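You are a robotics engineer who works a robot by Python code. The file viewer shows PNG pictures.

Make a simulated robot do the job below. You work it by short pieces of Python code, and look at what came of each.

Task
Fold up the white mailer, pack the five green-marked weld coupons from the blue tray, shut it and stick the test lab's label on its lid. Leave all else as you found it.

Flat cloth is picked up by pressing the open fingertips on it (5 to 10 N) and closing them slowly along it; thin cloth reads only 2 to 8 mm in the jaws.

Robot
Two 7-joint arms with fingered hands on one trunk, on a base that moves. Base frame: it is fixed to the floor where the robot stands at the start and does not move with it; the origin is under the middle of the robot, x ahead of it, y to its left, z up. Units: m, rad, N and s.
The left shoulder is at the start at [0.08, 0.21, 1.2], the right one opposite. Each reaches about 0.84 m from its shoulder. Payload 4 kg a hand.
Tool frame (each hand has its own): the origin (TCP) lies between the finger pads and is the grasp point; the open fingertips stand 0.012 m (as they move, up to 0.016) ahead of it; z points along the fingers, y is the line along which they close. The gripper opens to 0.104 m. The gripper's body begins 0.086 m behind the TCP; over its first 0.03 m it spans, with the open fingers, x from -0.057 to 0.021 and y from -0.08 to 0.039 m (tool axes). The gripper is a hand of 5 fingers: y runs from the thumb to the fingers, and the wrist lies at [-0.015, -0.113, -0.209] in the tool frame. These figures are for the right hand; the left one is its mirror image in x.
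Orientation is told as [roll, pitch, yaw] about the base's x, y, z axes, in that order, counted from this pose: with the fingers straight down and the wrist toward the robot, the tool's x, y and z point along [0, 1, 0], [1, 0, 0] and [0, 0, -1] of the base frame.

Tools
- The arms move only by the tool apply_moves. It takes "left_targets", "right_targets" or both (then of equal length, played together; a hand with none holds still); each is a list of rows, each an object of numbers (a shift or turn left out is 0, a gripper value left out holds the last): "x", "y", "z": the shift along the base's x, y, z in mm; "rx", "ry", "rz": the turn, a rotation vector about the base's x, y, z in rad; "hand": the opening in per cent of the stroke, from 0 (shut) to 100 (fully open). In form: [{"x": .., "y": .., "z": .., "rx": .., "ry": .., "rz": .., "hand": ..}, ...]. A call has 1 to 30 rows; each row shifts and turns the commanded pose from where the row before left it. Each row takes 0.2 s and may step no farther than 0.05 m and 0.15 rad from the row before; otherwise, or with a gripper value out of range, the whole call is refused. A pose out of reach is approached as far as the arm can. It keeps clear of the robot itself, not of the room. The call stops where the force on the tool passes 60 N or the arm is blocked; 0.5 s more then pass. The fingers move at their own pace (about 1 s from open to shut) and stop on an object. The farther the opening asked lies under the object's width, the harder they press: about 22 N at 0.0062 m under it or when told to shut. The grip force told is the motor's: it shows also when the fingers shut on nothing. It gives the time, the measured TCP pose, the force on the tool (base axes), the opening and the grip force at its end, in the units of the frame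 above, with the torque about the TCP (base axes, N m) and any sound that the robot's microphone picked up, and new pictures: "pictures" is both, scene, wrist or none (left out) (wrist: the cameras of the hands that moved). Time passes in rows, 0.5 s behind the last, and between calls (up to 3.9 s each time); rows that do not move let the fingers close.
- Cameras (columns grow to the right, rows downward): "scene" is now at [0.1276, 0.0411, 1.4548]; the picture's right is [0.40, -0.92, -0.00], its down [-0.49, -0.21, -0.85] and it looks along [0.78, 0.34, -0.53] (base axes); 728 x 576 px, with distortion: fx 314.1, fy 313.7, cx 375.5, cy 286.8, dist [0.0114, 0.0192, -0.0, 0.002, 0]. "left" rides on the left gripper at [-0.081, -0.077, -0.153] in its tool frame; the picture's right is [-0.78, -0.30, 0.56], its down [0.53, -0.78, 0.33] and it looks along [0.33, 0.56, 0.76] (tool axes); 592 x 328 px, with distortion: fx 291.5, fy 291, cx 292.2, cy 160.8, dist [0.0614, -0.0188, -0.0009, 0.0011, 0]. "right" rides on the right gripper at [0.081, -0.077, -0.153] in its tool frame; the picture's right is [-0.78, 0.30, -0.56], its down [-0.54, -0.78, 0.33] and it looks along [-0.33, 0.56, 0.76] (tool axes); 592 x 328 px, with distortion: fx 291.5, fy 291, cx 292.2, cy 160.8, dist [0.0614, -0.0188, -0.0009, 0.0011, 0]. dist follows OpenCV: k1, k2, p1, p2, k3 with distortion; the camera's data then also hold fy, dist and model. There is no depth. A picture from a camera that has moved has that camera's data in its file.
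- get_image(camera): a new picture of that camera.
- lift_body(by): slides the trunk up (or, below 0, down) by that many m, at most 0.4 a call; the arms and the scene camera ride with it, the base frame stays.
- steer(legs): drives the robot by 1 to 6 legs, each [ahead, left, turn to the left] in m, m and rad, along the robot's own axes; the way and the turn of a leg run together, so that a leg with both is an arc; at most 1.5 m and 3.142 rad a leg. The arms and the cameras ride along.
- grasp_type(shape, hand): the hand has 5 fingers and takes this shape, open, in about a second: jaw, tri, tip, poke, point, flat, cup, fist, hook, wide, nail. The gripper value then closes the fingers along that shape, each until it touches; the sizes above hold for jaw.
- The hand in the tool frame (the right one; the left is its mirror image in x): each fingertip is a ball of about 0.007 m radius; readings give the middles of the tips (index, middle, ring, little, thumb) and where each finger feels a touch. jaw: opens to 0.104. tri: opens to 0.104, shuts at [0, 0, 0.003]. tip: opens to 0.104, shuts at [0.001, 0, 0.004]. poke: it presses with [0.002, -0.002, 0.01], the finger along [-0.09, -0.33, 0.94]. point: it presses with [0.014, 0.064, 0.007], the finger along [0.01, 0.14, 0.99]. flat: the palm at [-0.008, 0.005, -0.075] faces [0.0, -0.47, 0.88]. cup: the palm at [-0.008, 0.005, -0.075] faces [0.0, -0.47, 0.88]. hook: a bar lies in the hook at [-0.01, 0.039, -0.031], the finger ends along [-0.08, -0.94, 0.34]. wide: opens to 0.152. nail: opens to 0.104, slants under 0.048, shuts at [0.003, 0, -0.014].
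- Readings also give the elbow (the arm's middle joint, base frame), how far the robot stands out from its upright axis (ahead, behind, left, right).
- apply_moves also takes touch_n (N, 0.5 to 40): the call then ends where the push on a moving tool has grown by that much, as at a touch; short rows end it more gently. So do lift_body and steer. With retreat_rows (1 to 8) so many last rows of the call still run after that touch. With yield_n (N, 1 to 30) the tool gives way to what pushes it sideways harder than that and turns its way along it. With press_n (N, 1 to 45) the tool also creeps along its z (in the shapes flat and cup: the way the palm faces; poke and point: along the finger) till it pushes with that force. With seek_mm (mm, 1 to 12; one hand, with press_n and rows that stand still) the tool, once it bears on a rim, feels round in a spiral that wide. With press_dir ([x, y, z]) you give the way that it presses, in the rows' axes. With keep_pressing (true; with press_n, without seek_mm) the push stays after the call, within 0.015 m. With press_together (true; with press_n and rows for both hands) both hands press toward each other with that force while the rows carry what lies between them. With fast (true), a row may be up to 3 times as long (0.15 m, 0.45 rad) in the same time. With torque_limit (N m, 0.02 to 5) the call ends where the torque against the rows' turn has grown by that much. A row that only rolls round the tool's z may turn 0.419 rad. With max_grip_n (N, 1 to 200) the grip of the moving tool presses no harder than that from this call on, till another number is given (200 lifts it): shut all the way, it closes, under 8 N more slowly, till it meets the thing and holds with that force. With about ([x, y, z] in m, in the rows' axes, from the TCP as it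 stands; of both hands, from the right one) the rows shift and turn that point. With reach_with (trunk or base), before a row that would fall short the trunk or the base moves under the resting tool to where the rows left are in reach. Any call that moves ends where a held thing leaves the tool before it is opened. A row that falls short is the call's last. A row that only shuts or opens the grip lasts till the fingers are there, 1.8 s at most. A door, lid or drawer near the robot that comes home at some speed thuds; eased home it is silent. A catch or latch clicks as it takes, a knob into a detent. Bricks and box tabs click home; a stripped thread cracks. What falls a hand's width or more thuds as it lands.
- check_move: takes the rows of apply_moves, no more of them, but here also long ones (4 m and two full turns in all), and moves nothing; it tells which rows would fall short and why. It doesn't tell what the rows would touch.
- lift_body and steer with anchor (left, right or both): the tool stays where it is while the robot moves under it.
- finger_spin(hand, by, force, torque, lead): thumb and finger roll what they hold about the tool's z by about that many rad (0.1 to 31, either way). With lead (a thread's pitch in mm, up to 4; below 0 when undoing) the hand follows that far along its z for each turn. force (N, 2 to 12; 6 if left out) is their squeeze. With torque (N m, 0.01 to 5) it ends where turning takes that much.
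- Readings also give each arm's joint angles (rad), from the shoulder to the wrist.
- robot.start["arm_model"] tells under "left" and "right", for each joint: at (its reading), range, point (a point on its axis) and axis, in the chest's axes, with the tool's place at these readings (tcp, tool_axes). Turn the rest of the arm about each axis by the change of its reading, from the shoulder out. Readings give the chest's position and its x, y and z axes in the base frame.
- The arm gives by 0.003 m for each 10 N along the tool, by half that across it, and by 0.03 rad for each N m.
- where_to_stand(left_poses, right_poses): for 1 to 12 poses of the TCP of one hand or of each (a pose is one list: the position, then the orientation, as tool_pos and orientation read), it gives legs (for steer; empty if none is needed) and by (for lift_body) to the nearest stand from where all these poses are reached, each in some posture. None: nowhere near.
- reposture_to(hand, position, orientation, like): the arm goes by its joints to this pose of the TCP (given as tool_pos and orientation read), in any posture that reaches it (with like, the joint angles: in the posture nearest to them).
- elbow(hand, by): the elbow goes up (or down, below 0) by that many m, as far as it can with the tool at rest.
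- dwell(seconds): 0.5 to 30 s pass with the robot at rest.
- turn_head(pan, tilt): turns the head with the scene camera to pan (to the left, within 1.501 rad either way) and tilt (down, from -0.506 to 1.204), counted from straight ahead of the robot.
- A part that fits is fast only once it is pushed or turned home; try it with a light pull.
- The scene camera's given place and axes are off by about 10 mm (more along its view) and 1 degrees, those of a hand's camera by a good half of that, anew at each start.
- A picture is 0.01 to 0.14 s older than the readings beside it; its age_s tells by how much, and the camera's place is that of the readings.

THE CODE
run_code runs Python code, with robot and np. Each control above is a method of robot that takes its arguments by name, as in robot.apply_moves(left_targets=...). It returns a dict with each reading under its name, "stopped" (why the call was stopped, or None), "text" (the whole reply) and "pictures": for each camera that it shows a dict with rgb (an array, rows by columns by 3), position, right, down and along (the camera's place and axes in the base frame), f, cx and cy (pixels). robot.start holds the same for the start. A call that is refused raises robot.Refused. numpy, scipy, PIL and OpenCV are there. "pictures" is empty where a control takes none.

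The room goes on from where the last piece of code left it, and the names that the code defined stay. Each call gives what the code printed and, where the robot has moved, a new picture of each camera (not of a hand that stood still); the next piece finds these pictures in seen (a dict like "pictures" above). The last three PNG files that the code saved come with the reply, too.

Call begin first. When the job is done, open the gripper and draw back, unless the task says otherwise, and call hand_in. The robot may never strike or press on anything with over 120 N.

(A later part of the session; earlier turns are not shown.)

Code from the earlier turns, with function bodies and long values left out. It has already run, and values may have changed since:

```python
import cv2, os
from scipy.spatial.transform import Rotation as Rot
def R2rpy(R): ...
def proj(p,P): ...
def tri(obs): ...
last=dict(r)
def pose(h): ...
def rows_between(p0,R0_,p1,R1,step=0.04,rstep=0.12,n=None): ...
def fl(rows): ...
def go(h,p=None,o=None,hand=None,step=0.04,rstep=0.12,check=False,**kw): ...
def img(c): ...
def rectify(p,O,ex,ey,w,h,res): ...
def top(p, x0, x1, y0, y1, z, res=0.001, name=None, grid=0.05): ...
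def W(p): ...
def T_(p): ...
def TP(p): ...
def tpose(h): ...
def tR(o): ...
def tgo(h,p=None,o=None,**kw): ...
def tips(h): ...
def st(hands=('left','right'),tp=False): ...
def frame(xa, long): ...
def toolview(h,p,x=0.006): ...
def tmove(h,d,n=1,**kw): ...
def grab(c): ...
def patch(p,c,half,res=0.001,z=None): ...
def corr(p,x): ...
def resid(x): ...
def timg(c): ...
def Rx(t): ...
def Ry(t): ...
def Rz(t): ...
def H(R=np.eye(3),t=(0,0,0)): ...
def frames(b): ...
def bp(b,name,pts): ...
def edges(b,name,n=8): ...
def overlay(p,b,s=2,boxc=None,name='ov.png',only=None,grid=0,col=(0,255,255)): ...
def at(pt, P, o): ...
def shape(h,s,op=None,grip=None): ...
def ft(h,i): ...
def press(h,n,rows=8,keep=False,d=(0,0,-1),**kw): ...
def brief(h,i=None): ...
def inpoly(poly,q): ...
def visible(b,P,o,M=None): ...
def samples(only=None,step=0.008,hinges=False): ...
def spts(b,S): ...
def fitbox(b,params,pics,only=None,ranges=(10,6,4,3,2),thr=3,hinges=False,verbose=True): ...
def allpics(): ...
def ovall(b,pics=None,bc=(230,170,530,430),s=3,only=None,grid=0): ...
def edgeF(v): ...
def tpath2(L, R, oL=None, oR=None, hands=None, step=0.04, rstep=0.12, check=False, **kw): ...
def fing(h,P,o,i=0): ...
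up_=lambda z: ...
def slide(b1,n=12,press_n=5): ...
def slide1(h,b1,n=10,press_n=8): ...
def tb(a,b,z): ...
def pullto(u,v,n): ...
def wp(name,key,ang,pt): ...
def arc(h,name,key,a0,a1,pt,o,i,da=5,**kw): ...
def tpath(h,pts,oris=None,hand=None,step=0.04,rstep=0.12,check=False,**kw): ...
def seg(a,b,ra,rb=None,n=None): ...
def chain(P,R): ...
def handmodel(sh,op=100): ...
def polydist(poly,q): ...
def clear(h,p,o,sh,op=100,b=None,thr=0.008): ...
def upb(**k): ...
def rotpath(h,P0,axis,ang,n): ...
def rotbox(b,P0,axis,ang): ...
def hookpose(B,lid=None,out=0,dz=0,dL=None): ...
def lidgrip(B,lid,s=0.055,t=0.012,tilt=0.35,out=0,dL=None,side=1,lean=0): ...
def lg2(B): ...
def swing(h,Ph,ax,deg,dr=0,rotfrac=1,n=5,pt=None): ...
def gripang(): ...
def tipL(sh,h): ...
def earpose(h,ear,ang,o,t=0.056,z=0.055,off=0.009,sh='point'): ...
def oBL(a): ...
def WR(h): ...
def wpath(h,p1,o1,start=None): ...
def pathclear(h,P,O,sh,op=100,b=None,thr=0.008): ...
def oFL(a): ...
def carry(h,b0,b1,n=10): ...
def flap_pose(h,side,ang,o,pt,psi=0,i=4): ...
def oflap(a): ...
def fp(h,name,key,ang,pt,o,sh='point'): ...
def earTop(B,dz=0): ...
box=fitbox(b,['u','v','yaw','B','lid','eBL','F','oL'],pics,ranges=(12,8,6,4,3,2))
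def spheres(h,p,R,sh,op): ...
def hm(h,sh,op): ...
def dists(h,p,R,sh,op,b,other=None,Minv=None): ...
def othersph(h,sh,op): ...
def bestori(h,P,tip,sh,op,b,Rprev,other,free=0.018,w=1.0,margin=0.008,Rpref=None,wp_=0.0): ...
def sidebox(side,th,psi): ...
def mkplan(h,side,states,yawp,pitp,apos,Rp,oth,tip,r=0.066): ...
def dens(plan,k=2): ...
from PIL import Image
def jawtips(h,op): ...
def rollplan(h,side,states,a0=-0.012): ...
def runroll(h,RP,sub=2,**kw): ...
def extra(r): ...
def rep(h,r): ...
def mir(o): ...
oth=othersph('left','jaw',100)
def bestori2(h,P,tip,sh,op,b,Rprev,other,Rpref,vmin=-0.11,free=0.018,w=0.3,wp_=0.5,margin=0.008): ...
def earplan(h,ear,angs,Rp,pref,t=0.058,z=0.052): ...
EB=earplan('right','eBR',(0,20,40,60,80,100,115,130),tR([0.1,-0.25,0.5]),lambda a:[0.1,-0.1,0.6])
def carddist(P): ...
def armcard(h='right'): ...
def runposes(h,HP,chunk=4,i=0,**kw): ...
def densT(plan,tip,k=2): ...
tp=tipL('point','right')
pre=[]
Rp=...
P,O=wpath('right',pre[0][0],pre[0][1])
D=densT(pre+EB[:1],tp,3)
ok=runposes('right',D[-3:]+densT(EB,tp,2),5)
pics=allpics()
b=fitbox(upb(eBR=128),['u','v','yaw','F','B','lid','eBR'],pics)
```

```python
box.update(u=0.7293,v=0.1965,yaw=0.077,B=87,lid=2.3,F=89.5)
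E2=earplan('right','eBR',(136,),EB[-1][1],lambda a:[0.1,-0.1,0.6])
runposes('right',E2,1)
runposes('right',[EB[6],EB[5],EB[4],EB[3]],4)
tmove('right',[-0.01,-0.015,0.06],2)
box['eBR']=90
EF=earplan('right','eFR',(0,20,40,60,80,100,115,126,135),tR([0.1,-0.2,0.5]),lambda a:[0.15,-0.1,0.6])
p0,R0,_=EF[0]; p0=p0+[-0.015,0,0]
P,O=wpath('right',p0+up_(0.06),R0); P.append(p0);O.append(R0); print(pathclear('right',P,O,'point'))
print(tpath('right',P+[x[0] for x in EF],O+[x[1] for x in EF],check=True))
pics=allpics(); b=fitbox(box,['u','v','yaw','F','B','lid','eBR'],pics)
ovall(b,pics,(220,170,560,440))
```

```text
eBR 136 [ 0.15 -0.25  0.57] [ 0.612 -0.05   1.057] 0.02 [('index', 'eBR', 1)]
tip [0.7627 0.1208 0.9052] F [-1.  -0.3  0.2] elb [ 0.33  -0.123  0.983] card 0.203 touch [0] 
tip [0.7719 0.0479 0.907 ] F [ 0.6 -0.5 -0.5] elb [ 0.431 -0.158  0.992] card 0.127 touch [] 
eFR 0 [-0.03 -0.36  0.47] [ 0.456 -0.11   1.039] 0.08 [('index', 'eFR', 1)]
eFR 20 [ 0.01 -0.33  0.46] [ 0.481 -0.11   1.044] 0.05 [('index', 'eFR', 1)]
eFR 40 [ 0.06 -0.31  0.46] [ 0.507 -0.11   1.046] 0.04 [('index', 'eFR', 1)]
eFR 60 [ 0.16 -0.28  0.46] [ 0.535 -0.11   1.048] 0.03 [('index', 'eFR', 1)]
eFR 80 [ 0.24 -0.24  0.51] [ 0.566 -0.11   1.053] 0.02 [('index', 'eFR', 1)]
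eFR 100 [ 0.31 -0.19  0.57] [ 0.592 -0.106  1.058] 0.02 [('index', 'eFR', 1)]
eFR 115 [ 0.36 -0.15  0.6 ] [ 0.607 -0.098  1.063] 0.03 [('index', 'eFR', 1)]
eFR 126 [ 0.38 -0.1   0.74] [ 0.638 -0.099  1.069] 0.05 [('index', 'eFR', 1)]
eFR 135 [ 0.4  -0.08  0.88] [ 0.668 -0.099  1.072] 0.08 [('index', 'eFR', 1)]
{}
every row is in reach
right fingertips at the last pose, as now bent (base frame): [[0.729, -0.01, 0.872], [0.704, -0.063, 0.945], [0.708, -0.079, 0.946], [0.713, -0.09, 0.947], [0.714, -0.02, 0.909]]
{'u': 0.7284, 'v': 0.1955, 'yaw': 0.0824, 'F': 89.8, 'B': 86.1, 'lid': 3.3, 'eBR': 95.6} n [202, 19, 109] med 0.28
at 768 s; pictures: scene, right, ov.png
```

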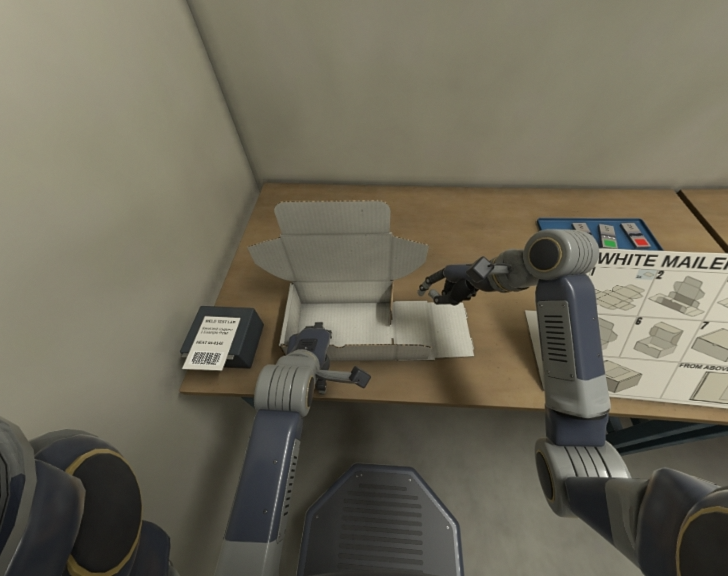

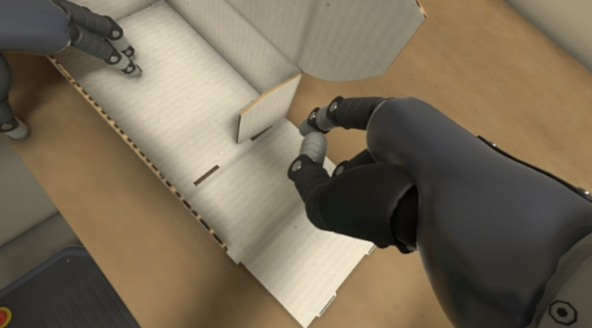

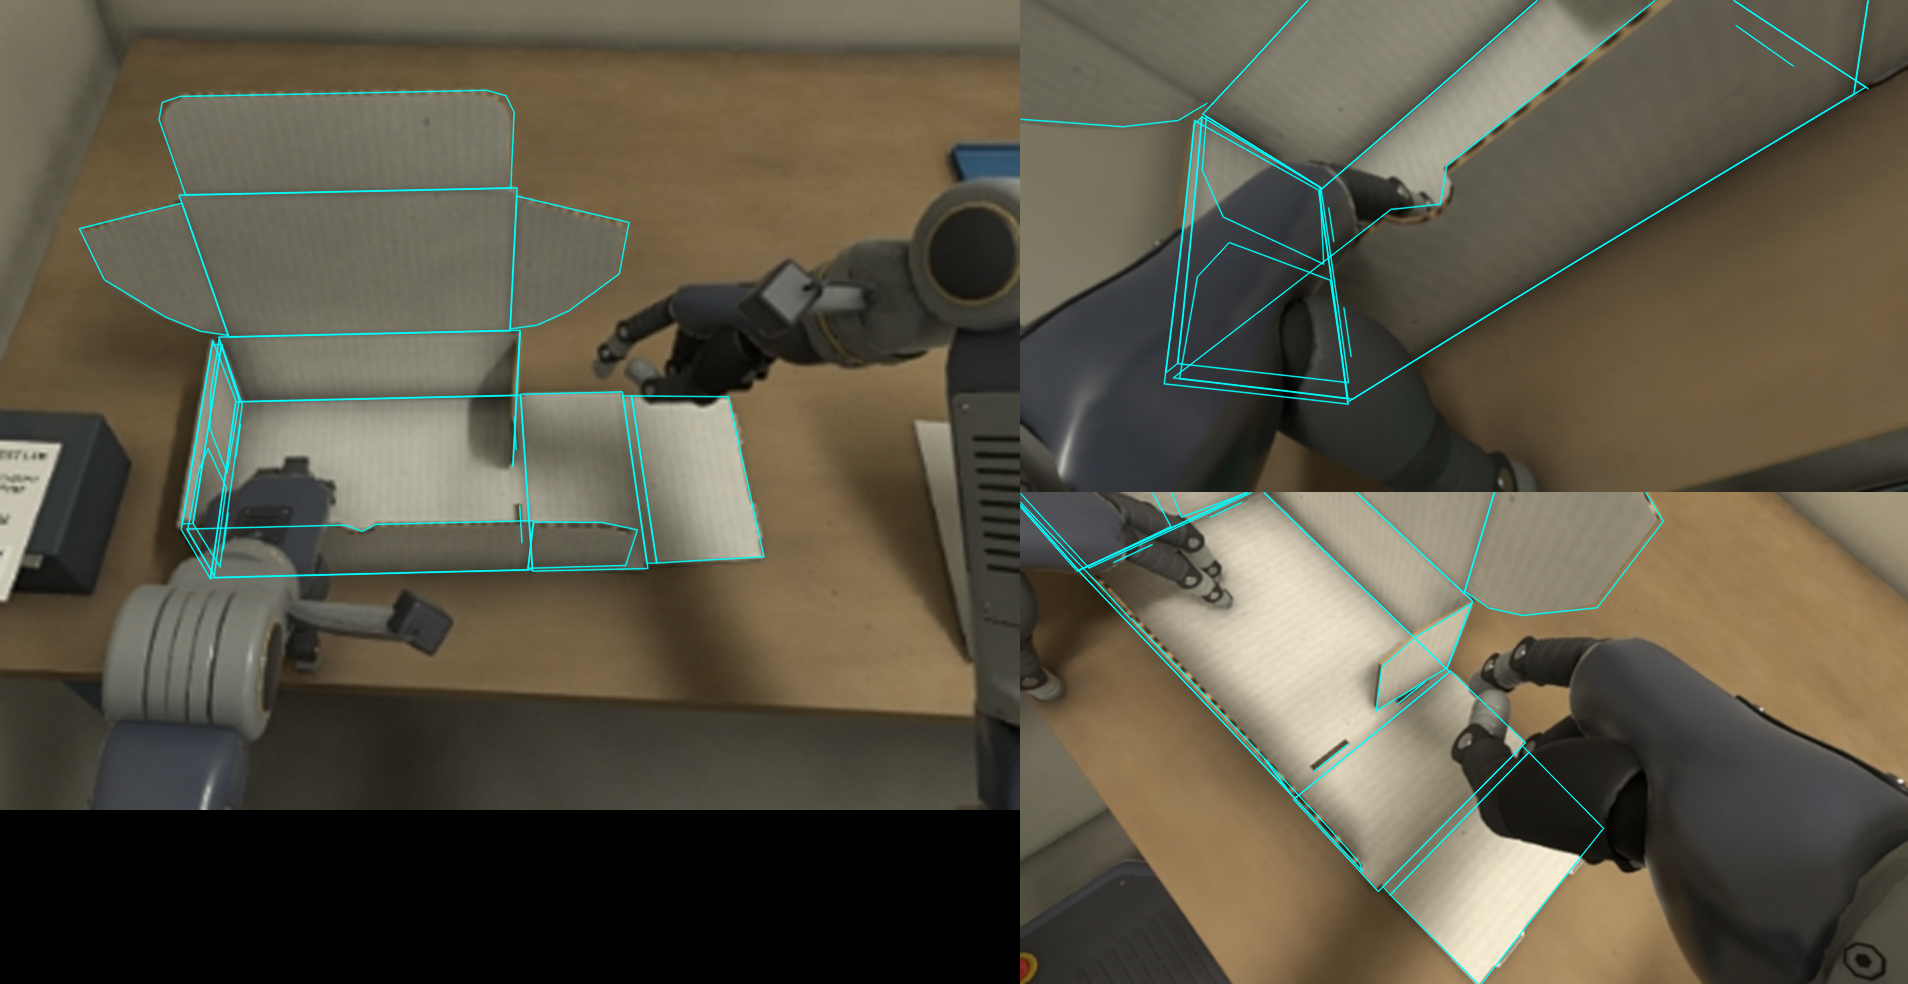

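```python
box.update(b)
EF=EF[:-1]+earplan('right','eFR',(131,),EF[-2][1],lambda a:[0.15,-0.1,0.6])
ok=runposes('right',list(zip(P,O)),5)
if ok: ok=runposes('right',EF[:1]+densT(EF,tp,2),6)
pics=allpics(); b=fitbox(upb(eFR=128),['u','v','yaw','F','B','lid','eFR'],pics)
if ok:
    runposes('right',[EF[6],EF[5],EF[4],EF[3]],4)
    tmove('right',[-0.01,-0.015,0.05],2)
pics=allpics(); b=fitbox(dict(b,eFR=90),['u','v','yaw','F','B','lid','eFR','eBR'],pics)
ovall(b,pics,(220,170,560,440))
```

```text
eFR 131 [0.26 0.28 0.53] [ 0.647 -0.111  1.053] 0.1 [('index', 'eFR', 0)]
tip [0.6866 0.0339 0.9693] F [0.3 0.4 1.5] elb [ 0.324 -0.117  0.982] card 0.176 touch [] 
tip [0.6427 0.0204 0.8999] F [ 0.  -0.8  0.6] elb [ 0.196 -0.091  1.03 ] card 0.194 touch [] 
tip [0.7028 0.0371 0.9079] F [ 1.1 -2.7 -1.5] elb [ 0.3   -0.114  0.986] card 0.181 touch [4] 
tip [0.719  0.0926 0.9087] F [ 2.5 -1.4  0.5] elb [ 0.397 -0.143  0.982] card 0.169 touch [0, 4] 
tip [0.7106 0.1093 0.9011] F [3.  0.6 0.3] elb [ 0.423 -0.151  0.985] card 0.13 touch [0, 4] 
{'u': 0.7245, 'v': 0.1965, 'yaw': 0.0217, 'F': 90.6, 'B': 87.3, 'lid': 2.1, 'eFR': 121.4} n [181, 17, 41] med 0.46
tip [0.707  0.0436 0.903 ] F [ 0.  -0.3 -0.4] elb [ 0.313 -0.118  0.983] card 0.177 touch [] 
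{'u': 0.7235, 'v': 0.1959, 'yaw': 0.0196, 'F': 90.0, 'B': 86.4, 'lid': 3.1, 'eFR': 93.0, 'eBR': 95.7} n [197, 14, 66] med 0.25
at 783 s; pictures: scene, right, ov.png
```

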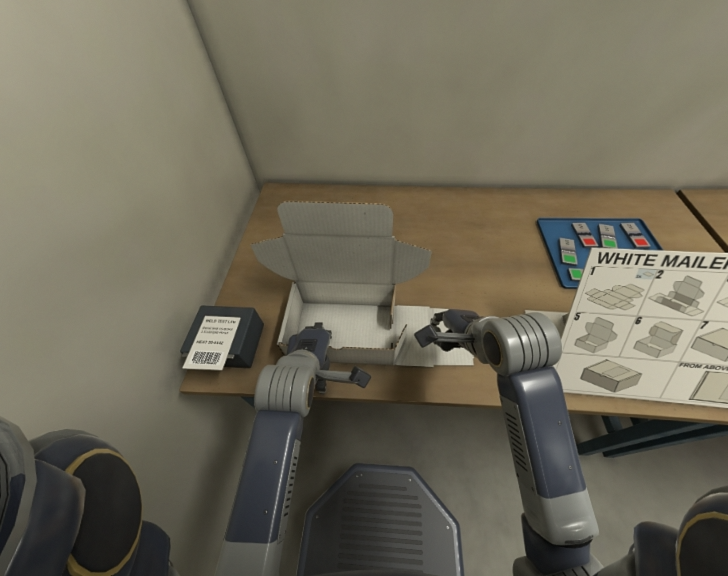

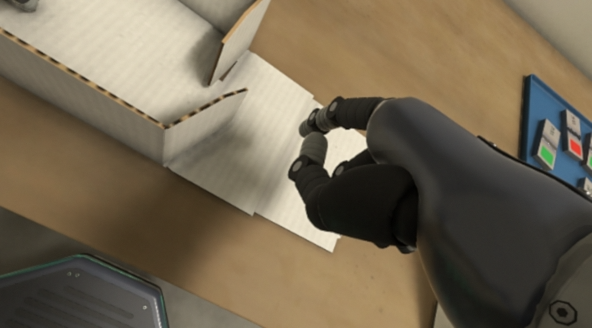

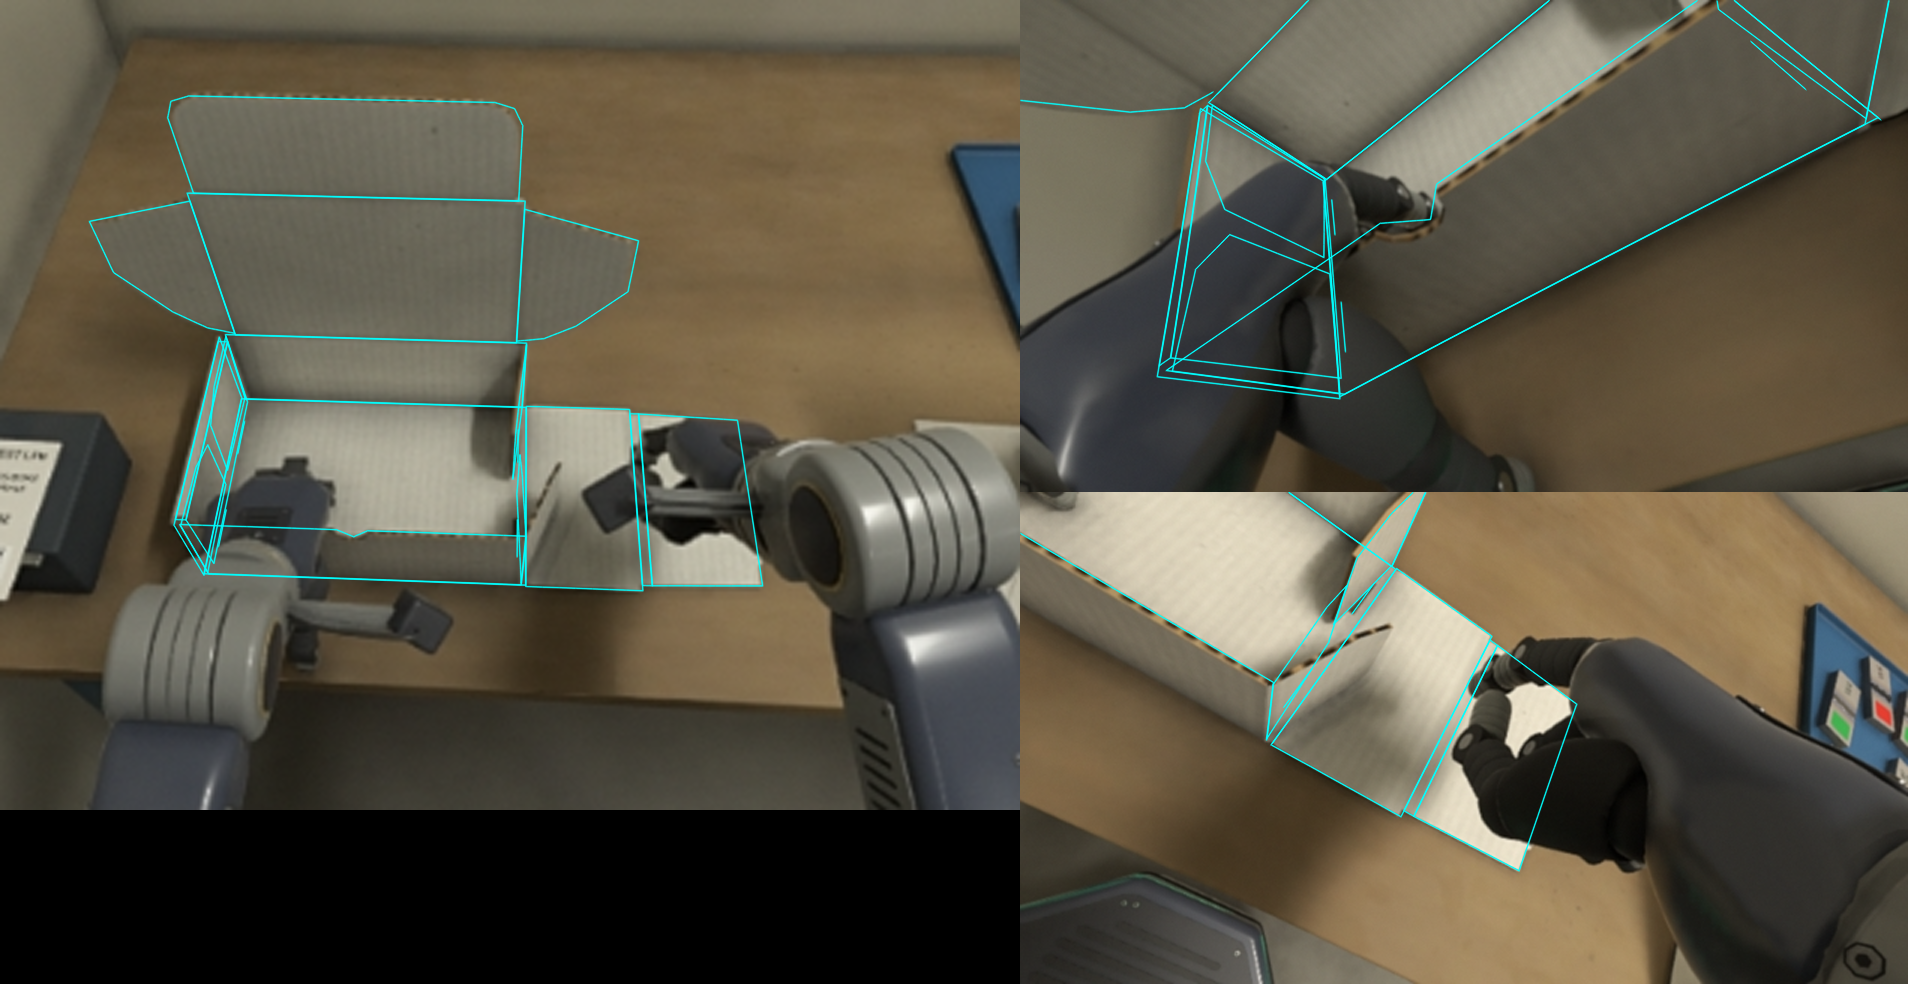

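```python
b=fitbox(dict(b,eFR=68),['u','v','yaw','F','B','lid','eFR','eBR'],pics); box.update(b)
oth=othersph('left','jaw',100)
EF=[]
for a in (52,70,90,105,118,130):
    o=[np.interp(a,[50,130],[0.2,0.3]),0.05,np.interp(a,[50,130],[0.65,0.85])]
    p,o,bb=earpose('right','eFR',a,o,t=0.058,z=0.052); EF.append((p,tR(o),bb)); print(a,np.round(p+tR(o)@WR('right'),3),clear('right',p,o,'point',100,bb,0.006), round(float(carddist(p+tR(o)@WR('right'))[0]),3))
P,O=wpath('right',EF[0][0]+up_(0.04),EF[0][1]); P.append(EF[0][0]);O.append(EF[0][1]); print(pathclear('right',P,O,'point'))
ok=runposes('right',list(zip(P,O)),5)
if ok: ok=runposes('right',densT(EF,tp,2),5)
pics=allpics(); b=fitbox(upb(eFR=125),['u','v','yaw','F','B','lid','eFR'],pics)
ovall(b,pics,(220,170,560,440))
```

```text
{'u': 0.7236, 'v': 0.196, 'yaw': 0.0193, 'F': 90.0, 'B': 86.4, 'lid': 3.1, 'eFR': 68.5, 'eBR': 95.7} n [198, 14, 71] med 0.24
52 [ 0.63  -0.203  1.02 ] [('wrist', 'card', 7), ('index', 'eFR', 0)] 0.072
70 [ 0.653 -0.192  1.016] [('wrist', 'card', -9), ('index', 'eFR', 1)] 0.056
90 [ 0.673 -0.177  1.012] [('wrist', 'card', -4), ('index', 'eFR', 1)] 0.054
105 [ 0.684 -0.164  1.009] [('wrist', 'card', 10), ('index', 'eFR', 1)] 0.061
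118 [ 0.69  -0.153  1.007] [('index', 'eFR', 0)] 0.071
130 [ 0.693 -0.143  1.004] [('index', 'eFR', 1)] 0.08
{('wrist', 'card'): 7}
tip [0.6968 0.0424 0.9452] F [-0.3 -0.4 -0.1] elb [ 0.358 -0.128  0.98 ] card 0.106 touch [] 
tip [0.6904 0.0359 0.9037] F [-0.5 -0.1  0.7] elb [ 0.347 -0.121  0.981] card 0.07 touch [] 
tip [0.7073 0.0806 0.9013] F [-0.5 -0.5 -0.6] elb [ 0.39  -0.144  0.984] card 0.057 touch [] 
HALT
{'u': 0.7237, 'v': 0.1962, 'yaw': 0.0209, 'F': 90.1, 'B': 86.4, 'lid': 3.0, 'eFR': 114.9} n [194, 11, 43] med 0.29
at 790 s; pictures: scene, right, ov.png
```

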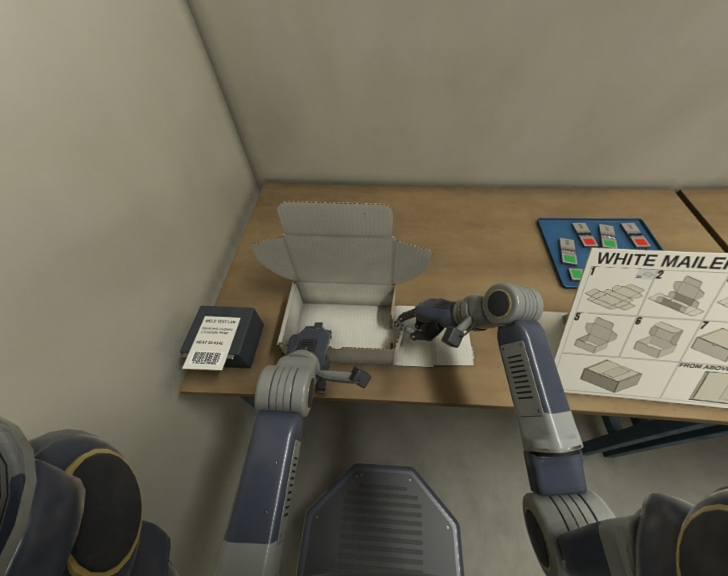

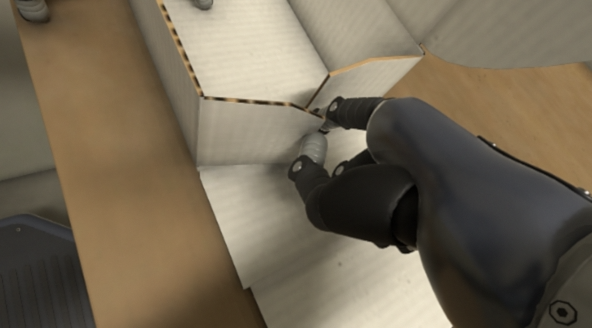

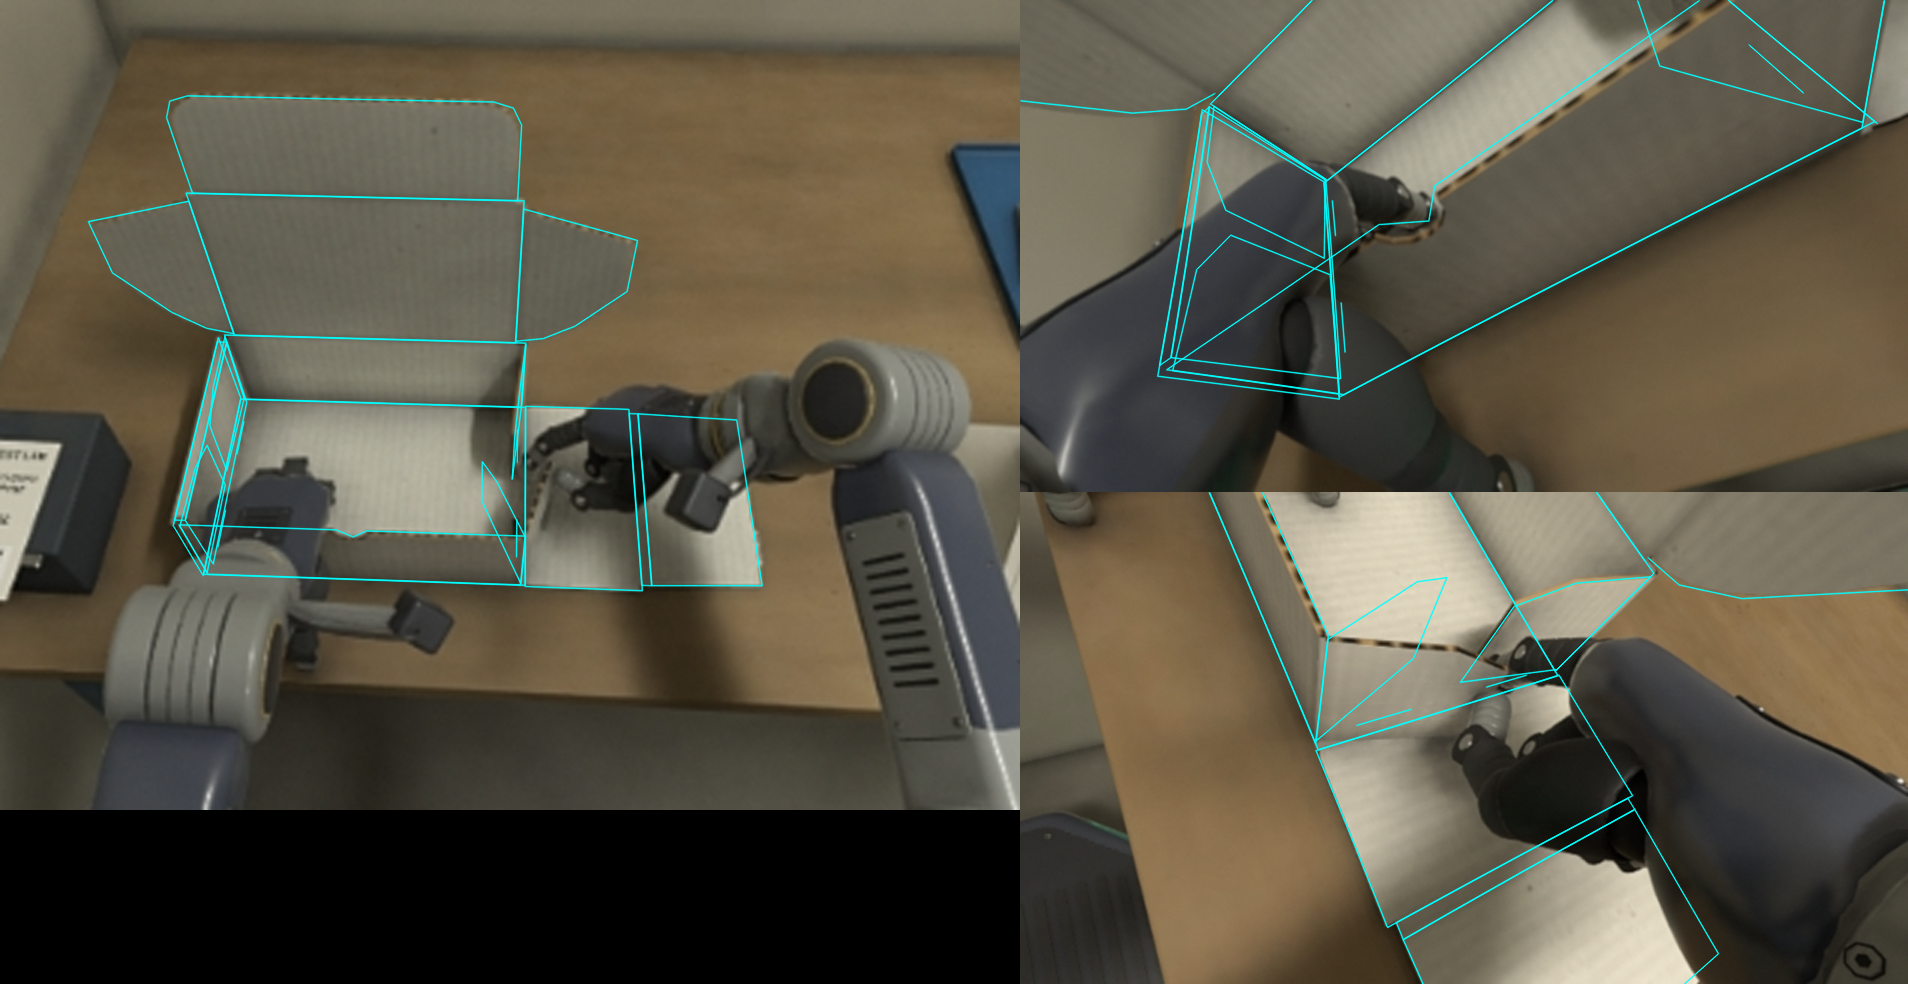

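```python
b=fitbox(dict(b,eFR=72),['u','v','yaw','F','eFR'],pics)
T=tips('right'); print(T, tpose('right')[0], R2rpy(tpose('right')[1]), last['right_fingertips'], last.get('right_touch'))
ims=[]
for p,bc,s in ((pics[0],(360,290,440,370),10),(pics[2],(190,40,390,240),4)):
    c=overlay(p,b,s,bc,None,only=['eFR','eBR','F'])
    for i,uv in enumerate(proj(p,T)):
        q=((uv-bc[:2]+0.5)*s).astype(int); cv2.circle(c,tuple(int(x) for x in q),6,(255,0,0),1); cv2.putText(c,str(i),tuple(int(x) for x in q+8),0,0.6,(255,255,0),1)
    ims.append(c)
Image.fromarray(np.hstack(ims)).save('ov.png')
```

```text
{'u': 0.7237, 'v': 0.196, 'yaw': 0.0215, 'F': 90.1, 'eFR': 73.1} n [195, 10, 56] med 0.29
[[ 0.7073  0.0806  0.9013]
 [ 0.7065 -0.0108  0.9196]
 [ 0.7186 -0.0208  0.9186]
 [ 0.73   -0.0255  0.9199]
 [ 0.6927  0.0438  0.9138]] [0.6957 0.025  0.8731] [0.261 0.051 0.772] [[0.0135, 0.0619, -0.0001], [-0.0106, -0.0067, -0.0583], [-0.0251, -0.0107, -0.0628], [-0.0368, -0.0097, -0.0668], [0.0181, 0.0308, -0.0272]] None
at 790 s; pictures: ov.png
```

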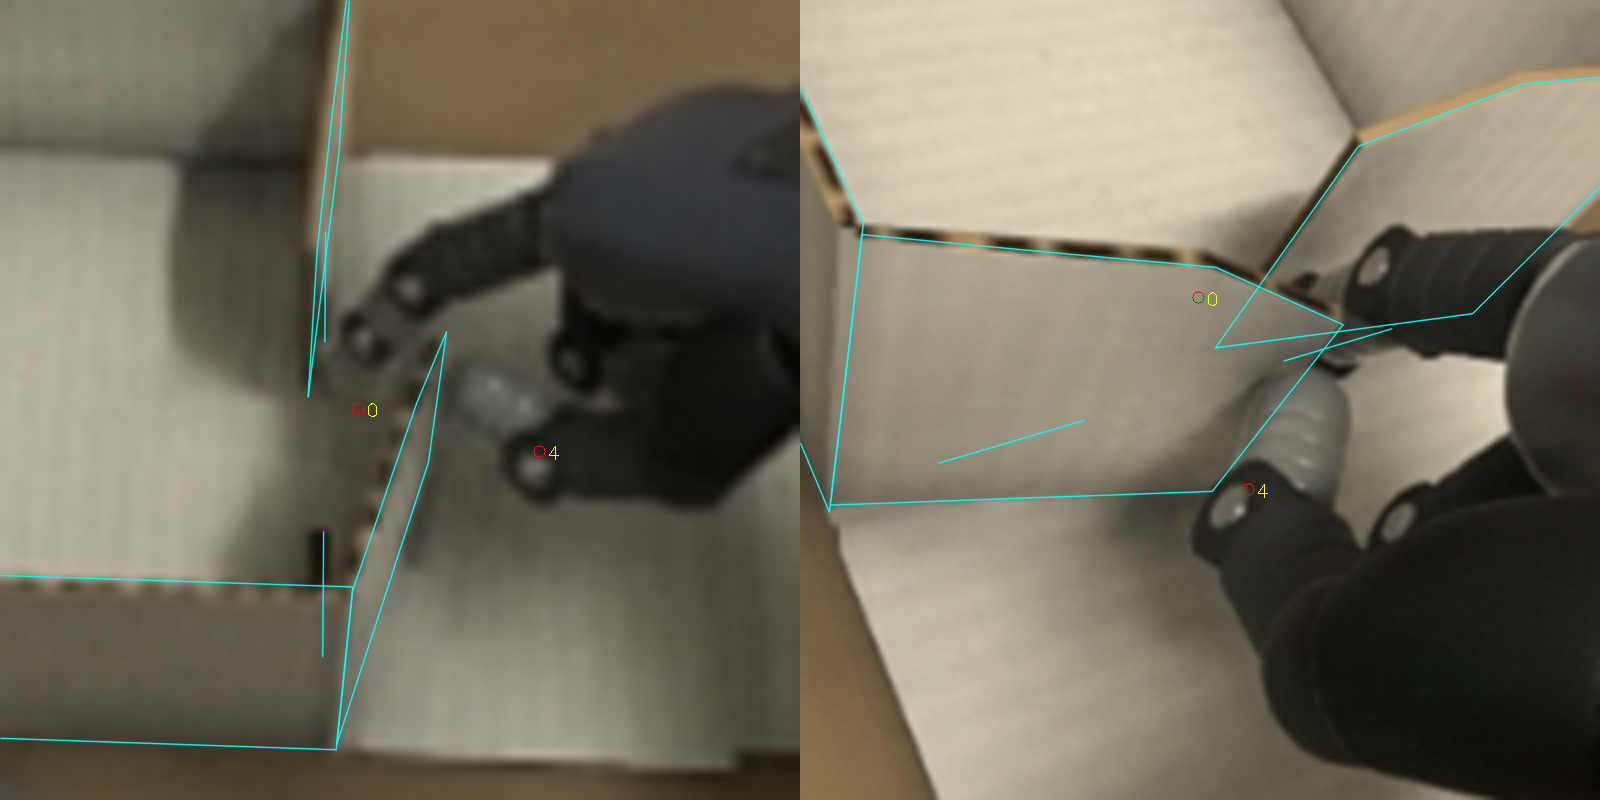

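```python
r=tmove('right',[0.002,0.002,0.065],4); rep('right',r); print(armcard())
pics=allpics(); b=fitbox(dict(b,eFR=72),['u','v','yaw','F','B','lid','eFR','eBR'],pics); box.update(b)
EF=[]
for a in (50,70,90,105,118,130):
    o=[np.interp(a,[50,130],[-0.2,-0.05]),-0.05,np.interp(a,[50,130],[0.7,1.0])]
    p,o,bb=earpose('right','eFR',a,o,t=0.05,z=0.055); EF.append((p,tR(o),bb)); print(a,np.round(p+tR(o)@WR('right'),3),clear('right',p,o,'point',100,bb,0.006), round(float(carddist(p+tR(o)@WR('right'))[0]),3))
P,O=wpath('right',EF[0][0]+up_(0.05),EF[0][1]); P.append(EF[0][0]);O.append(EF[0][1]); print(pathclear('right',P,O,'point'))
print(tpath('right',P+[x[0] for x in EF],O+[x[1] for x in EF],check=True))
```

```text
right w 0.0959 g 0.1 F [-0.6 -0.3  0.7] p [0.6985 0.0269 0.9388] tips [ 0.7092 -0.0089  0.9853  0.6954  0.0456  0.9795]  
0.075
{'u': 0.7227, 'v': 0.1958, 'yaw': 0.0207, 'F': 90.4, 'B': 85.1, 'lid': 4.4, 'eFR': 69.1, 'eBR': 96.9} n [191, 11, 69] med 0.36
50 [ 0.588 -0.169  1.054] [('index', 'eFR', 0)] 0.134
70 [ 0.62  -0.166  1.05 ] [('index', 'eFR', 1)] 0.109
90 [ 0.647 -0.158  1.046] [('index', 'eFR', 1)] 0.094
105 [ 0.664 -0.15   1.043] [('index', 'eFR', 1)] 0.089
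118 [ 0.676 -0.142  1.04 ] [('index', 'eFR', 1)] 0.09
130 [ 0.685 -0.135  1.037] [('index', 'eFR', 1)] 0.093
{}
every row is in reach
right fingertips at the last pose, as now bent (base frame): [[0.733, -0.005, 0.887], [0.702, -0.073, 0.943], [0.711, -0.085, 0.948], [0.719, -0.093, 0.953], [0.708, -0.026, 0.912]]
at 795 s; pictures: scene, right
```

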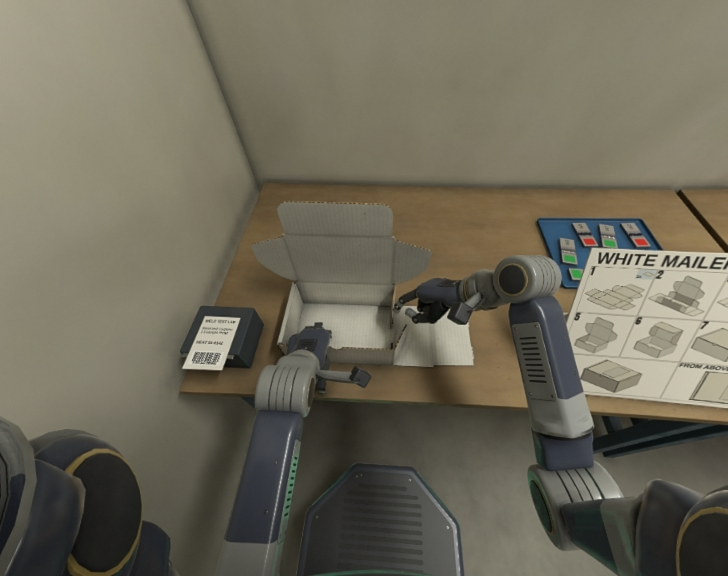

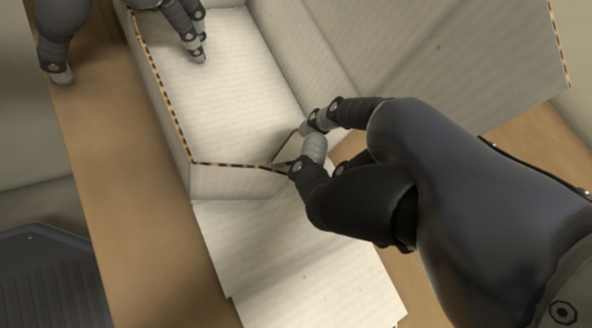

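```python
import types,builtins
G_=globals(); used={}
def names_of(code):
    import dis
    s={i.argval for i in dis.get_instructions(code) if i.opname=='LOAD_GLOBAL'}
    for c in code.co_consts:
        if isinstance(c,types.CodeType): s|=names_of(c)
    return s
for n_,f_ in list(G_.items()):
    if isinstance(f_,types.FunctionType) and f_.__globals__ is G_:
        for g_ in names_of(f_.__code__):
            if g_ in G_ and not isinstance(G_[g_],(types.FunctionType,types.ModuleType,type)): used.setdefault(g_,[]).append(n_)
for k_,v_ in used.items(): print(k_,type(G_[k_]).__name__,v_[:6])
print(R0)
```

```text
R0 ndarray ['rpy2R', 'R2rpy']
last dict ['show', 'pose', 'tips', 'st', 'grab', 'shape']
robot Robot ['go', 'img', 'st', 'tmove', 'shape', 'press']
RT ndarray ['W', 'T_', 'tpose', 'tgo', 'tpath', 'tpath2']
CAL dict ['timg']
calib dict ['grab', 'resid']
ZB float ['patch', 'resid']
obs list ['resid']
idx dict ['resid']
cams list ['resid']
feats list ['resid']
HB float ['frames', 'rollplan']
HE float ['frames']
LH float ['frames', 'lidgrip']
HW float ['frames']
LL float ['frames']
HA float ['frames']
POLY dict ['edges', 'overlay', 'visible', 'samples', 'clear', 'dists']
HINGE dict ['samples']
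SC dict ['fitbox']
box dict ['edgeF', 'slide', 'slide1', 'tb', 'pullto', 'wp']
TZ float ['tb']
FX list ['handmodel']
OBST dict ['clear', 'dists']
kw2 dict ['lg2']
Ph ndarray ['gripang']
ax ndarray ['gripang']
TIP dict ['tipL']
oB list ['earTop']
_HM dict ['hm']
thumbL ndarray ['dens']
oth ndarray ['earplan']
[[-0.4487  0.8339  0.3213]
 [ 0.8934  0.4281  0.1365]
 [-0.0237  0.3483 -0.9371]]
at 795 s; pictures: none, as the robot has not moved
```

```python
_R00=np.array([[0,1,0],[1,0,0],[0,0,-1.]])
def rpy2R(o,_R=_R00.copy()): return Rot.from_euler('xyz',o).as_matrix()@_R
def R2rpy(R,_R=_R00.copy()): return Rot.from_matrix(R@_R.T).as_euler('xyz')
import copy
_CONST={k:copy.deepcopy(G_[k]) for k in ('RT','HB','HE','LH','HW','LL','HA','TZ','FX','thumbL')}
_FUN={k:v for k,v in G_.items() if isinstance(v,types.FunctionType)}
def guard():
    for k,v in _CONST.items():
        assert np.allclose(G_[k],v),k
    for k in _FUN:
        assert callable(G_[k]),k
guard(); print(_CONST)
print(R2rpy(tpose('right')[1]), R2rpy(tpose('left')[1]))
EF=[]
for a in (50,70,90,105,118,130):
    o=[np.interp(a,[50,130],[0.15,0.3]),-0.1,np.interp(a,[50,130],[0.6,0.85])]
    p,o,bb=earpose('right','eFR',a,o,t=0.054,z=0.055); EF.append((p,tR(o),bb)); print(a,np.round(p+tR(o)@WR('right'),3),clear('right',p,o,'point',100,bb,0.006), round(float(carddist(p+tR(o)@WR('right'))[0]),3))
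P,O=wpath('right',EF[0][0]+up_(0.05),EF[0][1]); P.append(EF[0][0]);O.append(EF[0][1]); print(pathclear('right',P,O,'point'))
print(tpath('right',P+[x[0] for x in EF],O+[x[1] for x in EF],check=True))
```

```text
{'RT': array([[ 0.9883,  0.1524,  0.    ],
       [-0.1524,  0.9883,  0.    ],
       [ 0.    ,  0.    ,  1.    ]]), 'HB': 0.1158, 'HE': 0.1125, 'LH': 0.105, 'HW': 0.081, 'LL': 0.146, 'HA': 0.075, 'TZ': 0.85, 'FX': [0.008, -0.01, -0.027, -0.043], 'thumbL': array([-0.0015, -0.0297, -0.0152])}
[0.26  0.051 0.772] [ 0.001 -0.059  0.078]
50 [ 0.558 -0.12   1.09 ] [('index', 'eFR', 0)] 0.196
70 [ 0.585 -0.118  1.088] [('index', 'eFR', 1)] 0.176
90 [ 0.607 -0.112  1.085] [('index', 'eFR', 0)] 0.164
105 [ 0.62  -0.106  1.083] [('index', 'eFR', 1)] 0.16
118 [ 0.629 -0.1    1.081] [('index', 'eFR', 1)] 0.158
130 [ 0.635 -0.095  1.079] [('index', 'eFR', 1)] 0.158
{}
every row is in reach
right fingertips at the last pose, as now bent (base frame): [[0.704, 0.002, 0.907], [0.674, -0.076, 0.948], [0.682, -0.09, 0.948], [0.69, -0.1, 0.949], [0.681, -0.023, 0.931]]
at 797 s; pictures: scene
```

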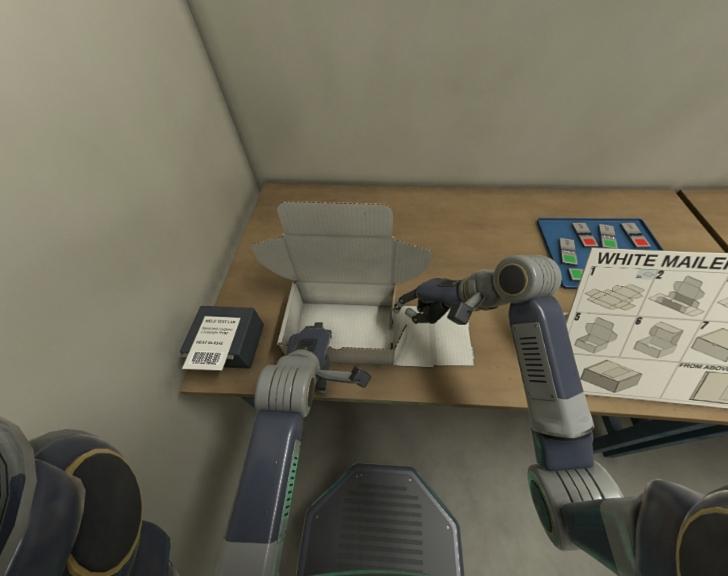

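```python
R0=_R00.copy()
oth=othersph('left','jaw',100)
ok=runposes('right',list(zip(P,O)),5)
if ok: ok=runposes('right',densT(EF,tp,2),5)
pics=allpics(); b=fitbox(upb(eFR=125),['u','v','yaw','F','B','lid','eFR'],pics)
ovall(b,pics,(220,170,560,440))
```

```text
tip [0.6869 0.0376 0.905 ] F [-0.6 -0.4  0.1] elb [ 0.279 -0.081  0.995] card 0.172 touch [] 
tip [0.7005 0.0799 0.9073] F [-0.4 -1.7  1.1] elb [ 0.328 -0.115  0.981] card 0.164 touch [0] 
tip [0.697  0.1116 0.9064] F [ 0.  -0.9 -0.4] elb [ 0.357 -0.127  0.981] card 0.159 touch [0] 
{'u': 0.7247, 'v': 0.1972, 'yaw': 0.0122, 'F': 88.1, 'B': 86.7, 'lid': 2.9, 'eFR': 127.0} n [198, 16, 65] med 0.39
at 804 s; pictures: scene, right, ov.png
```

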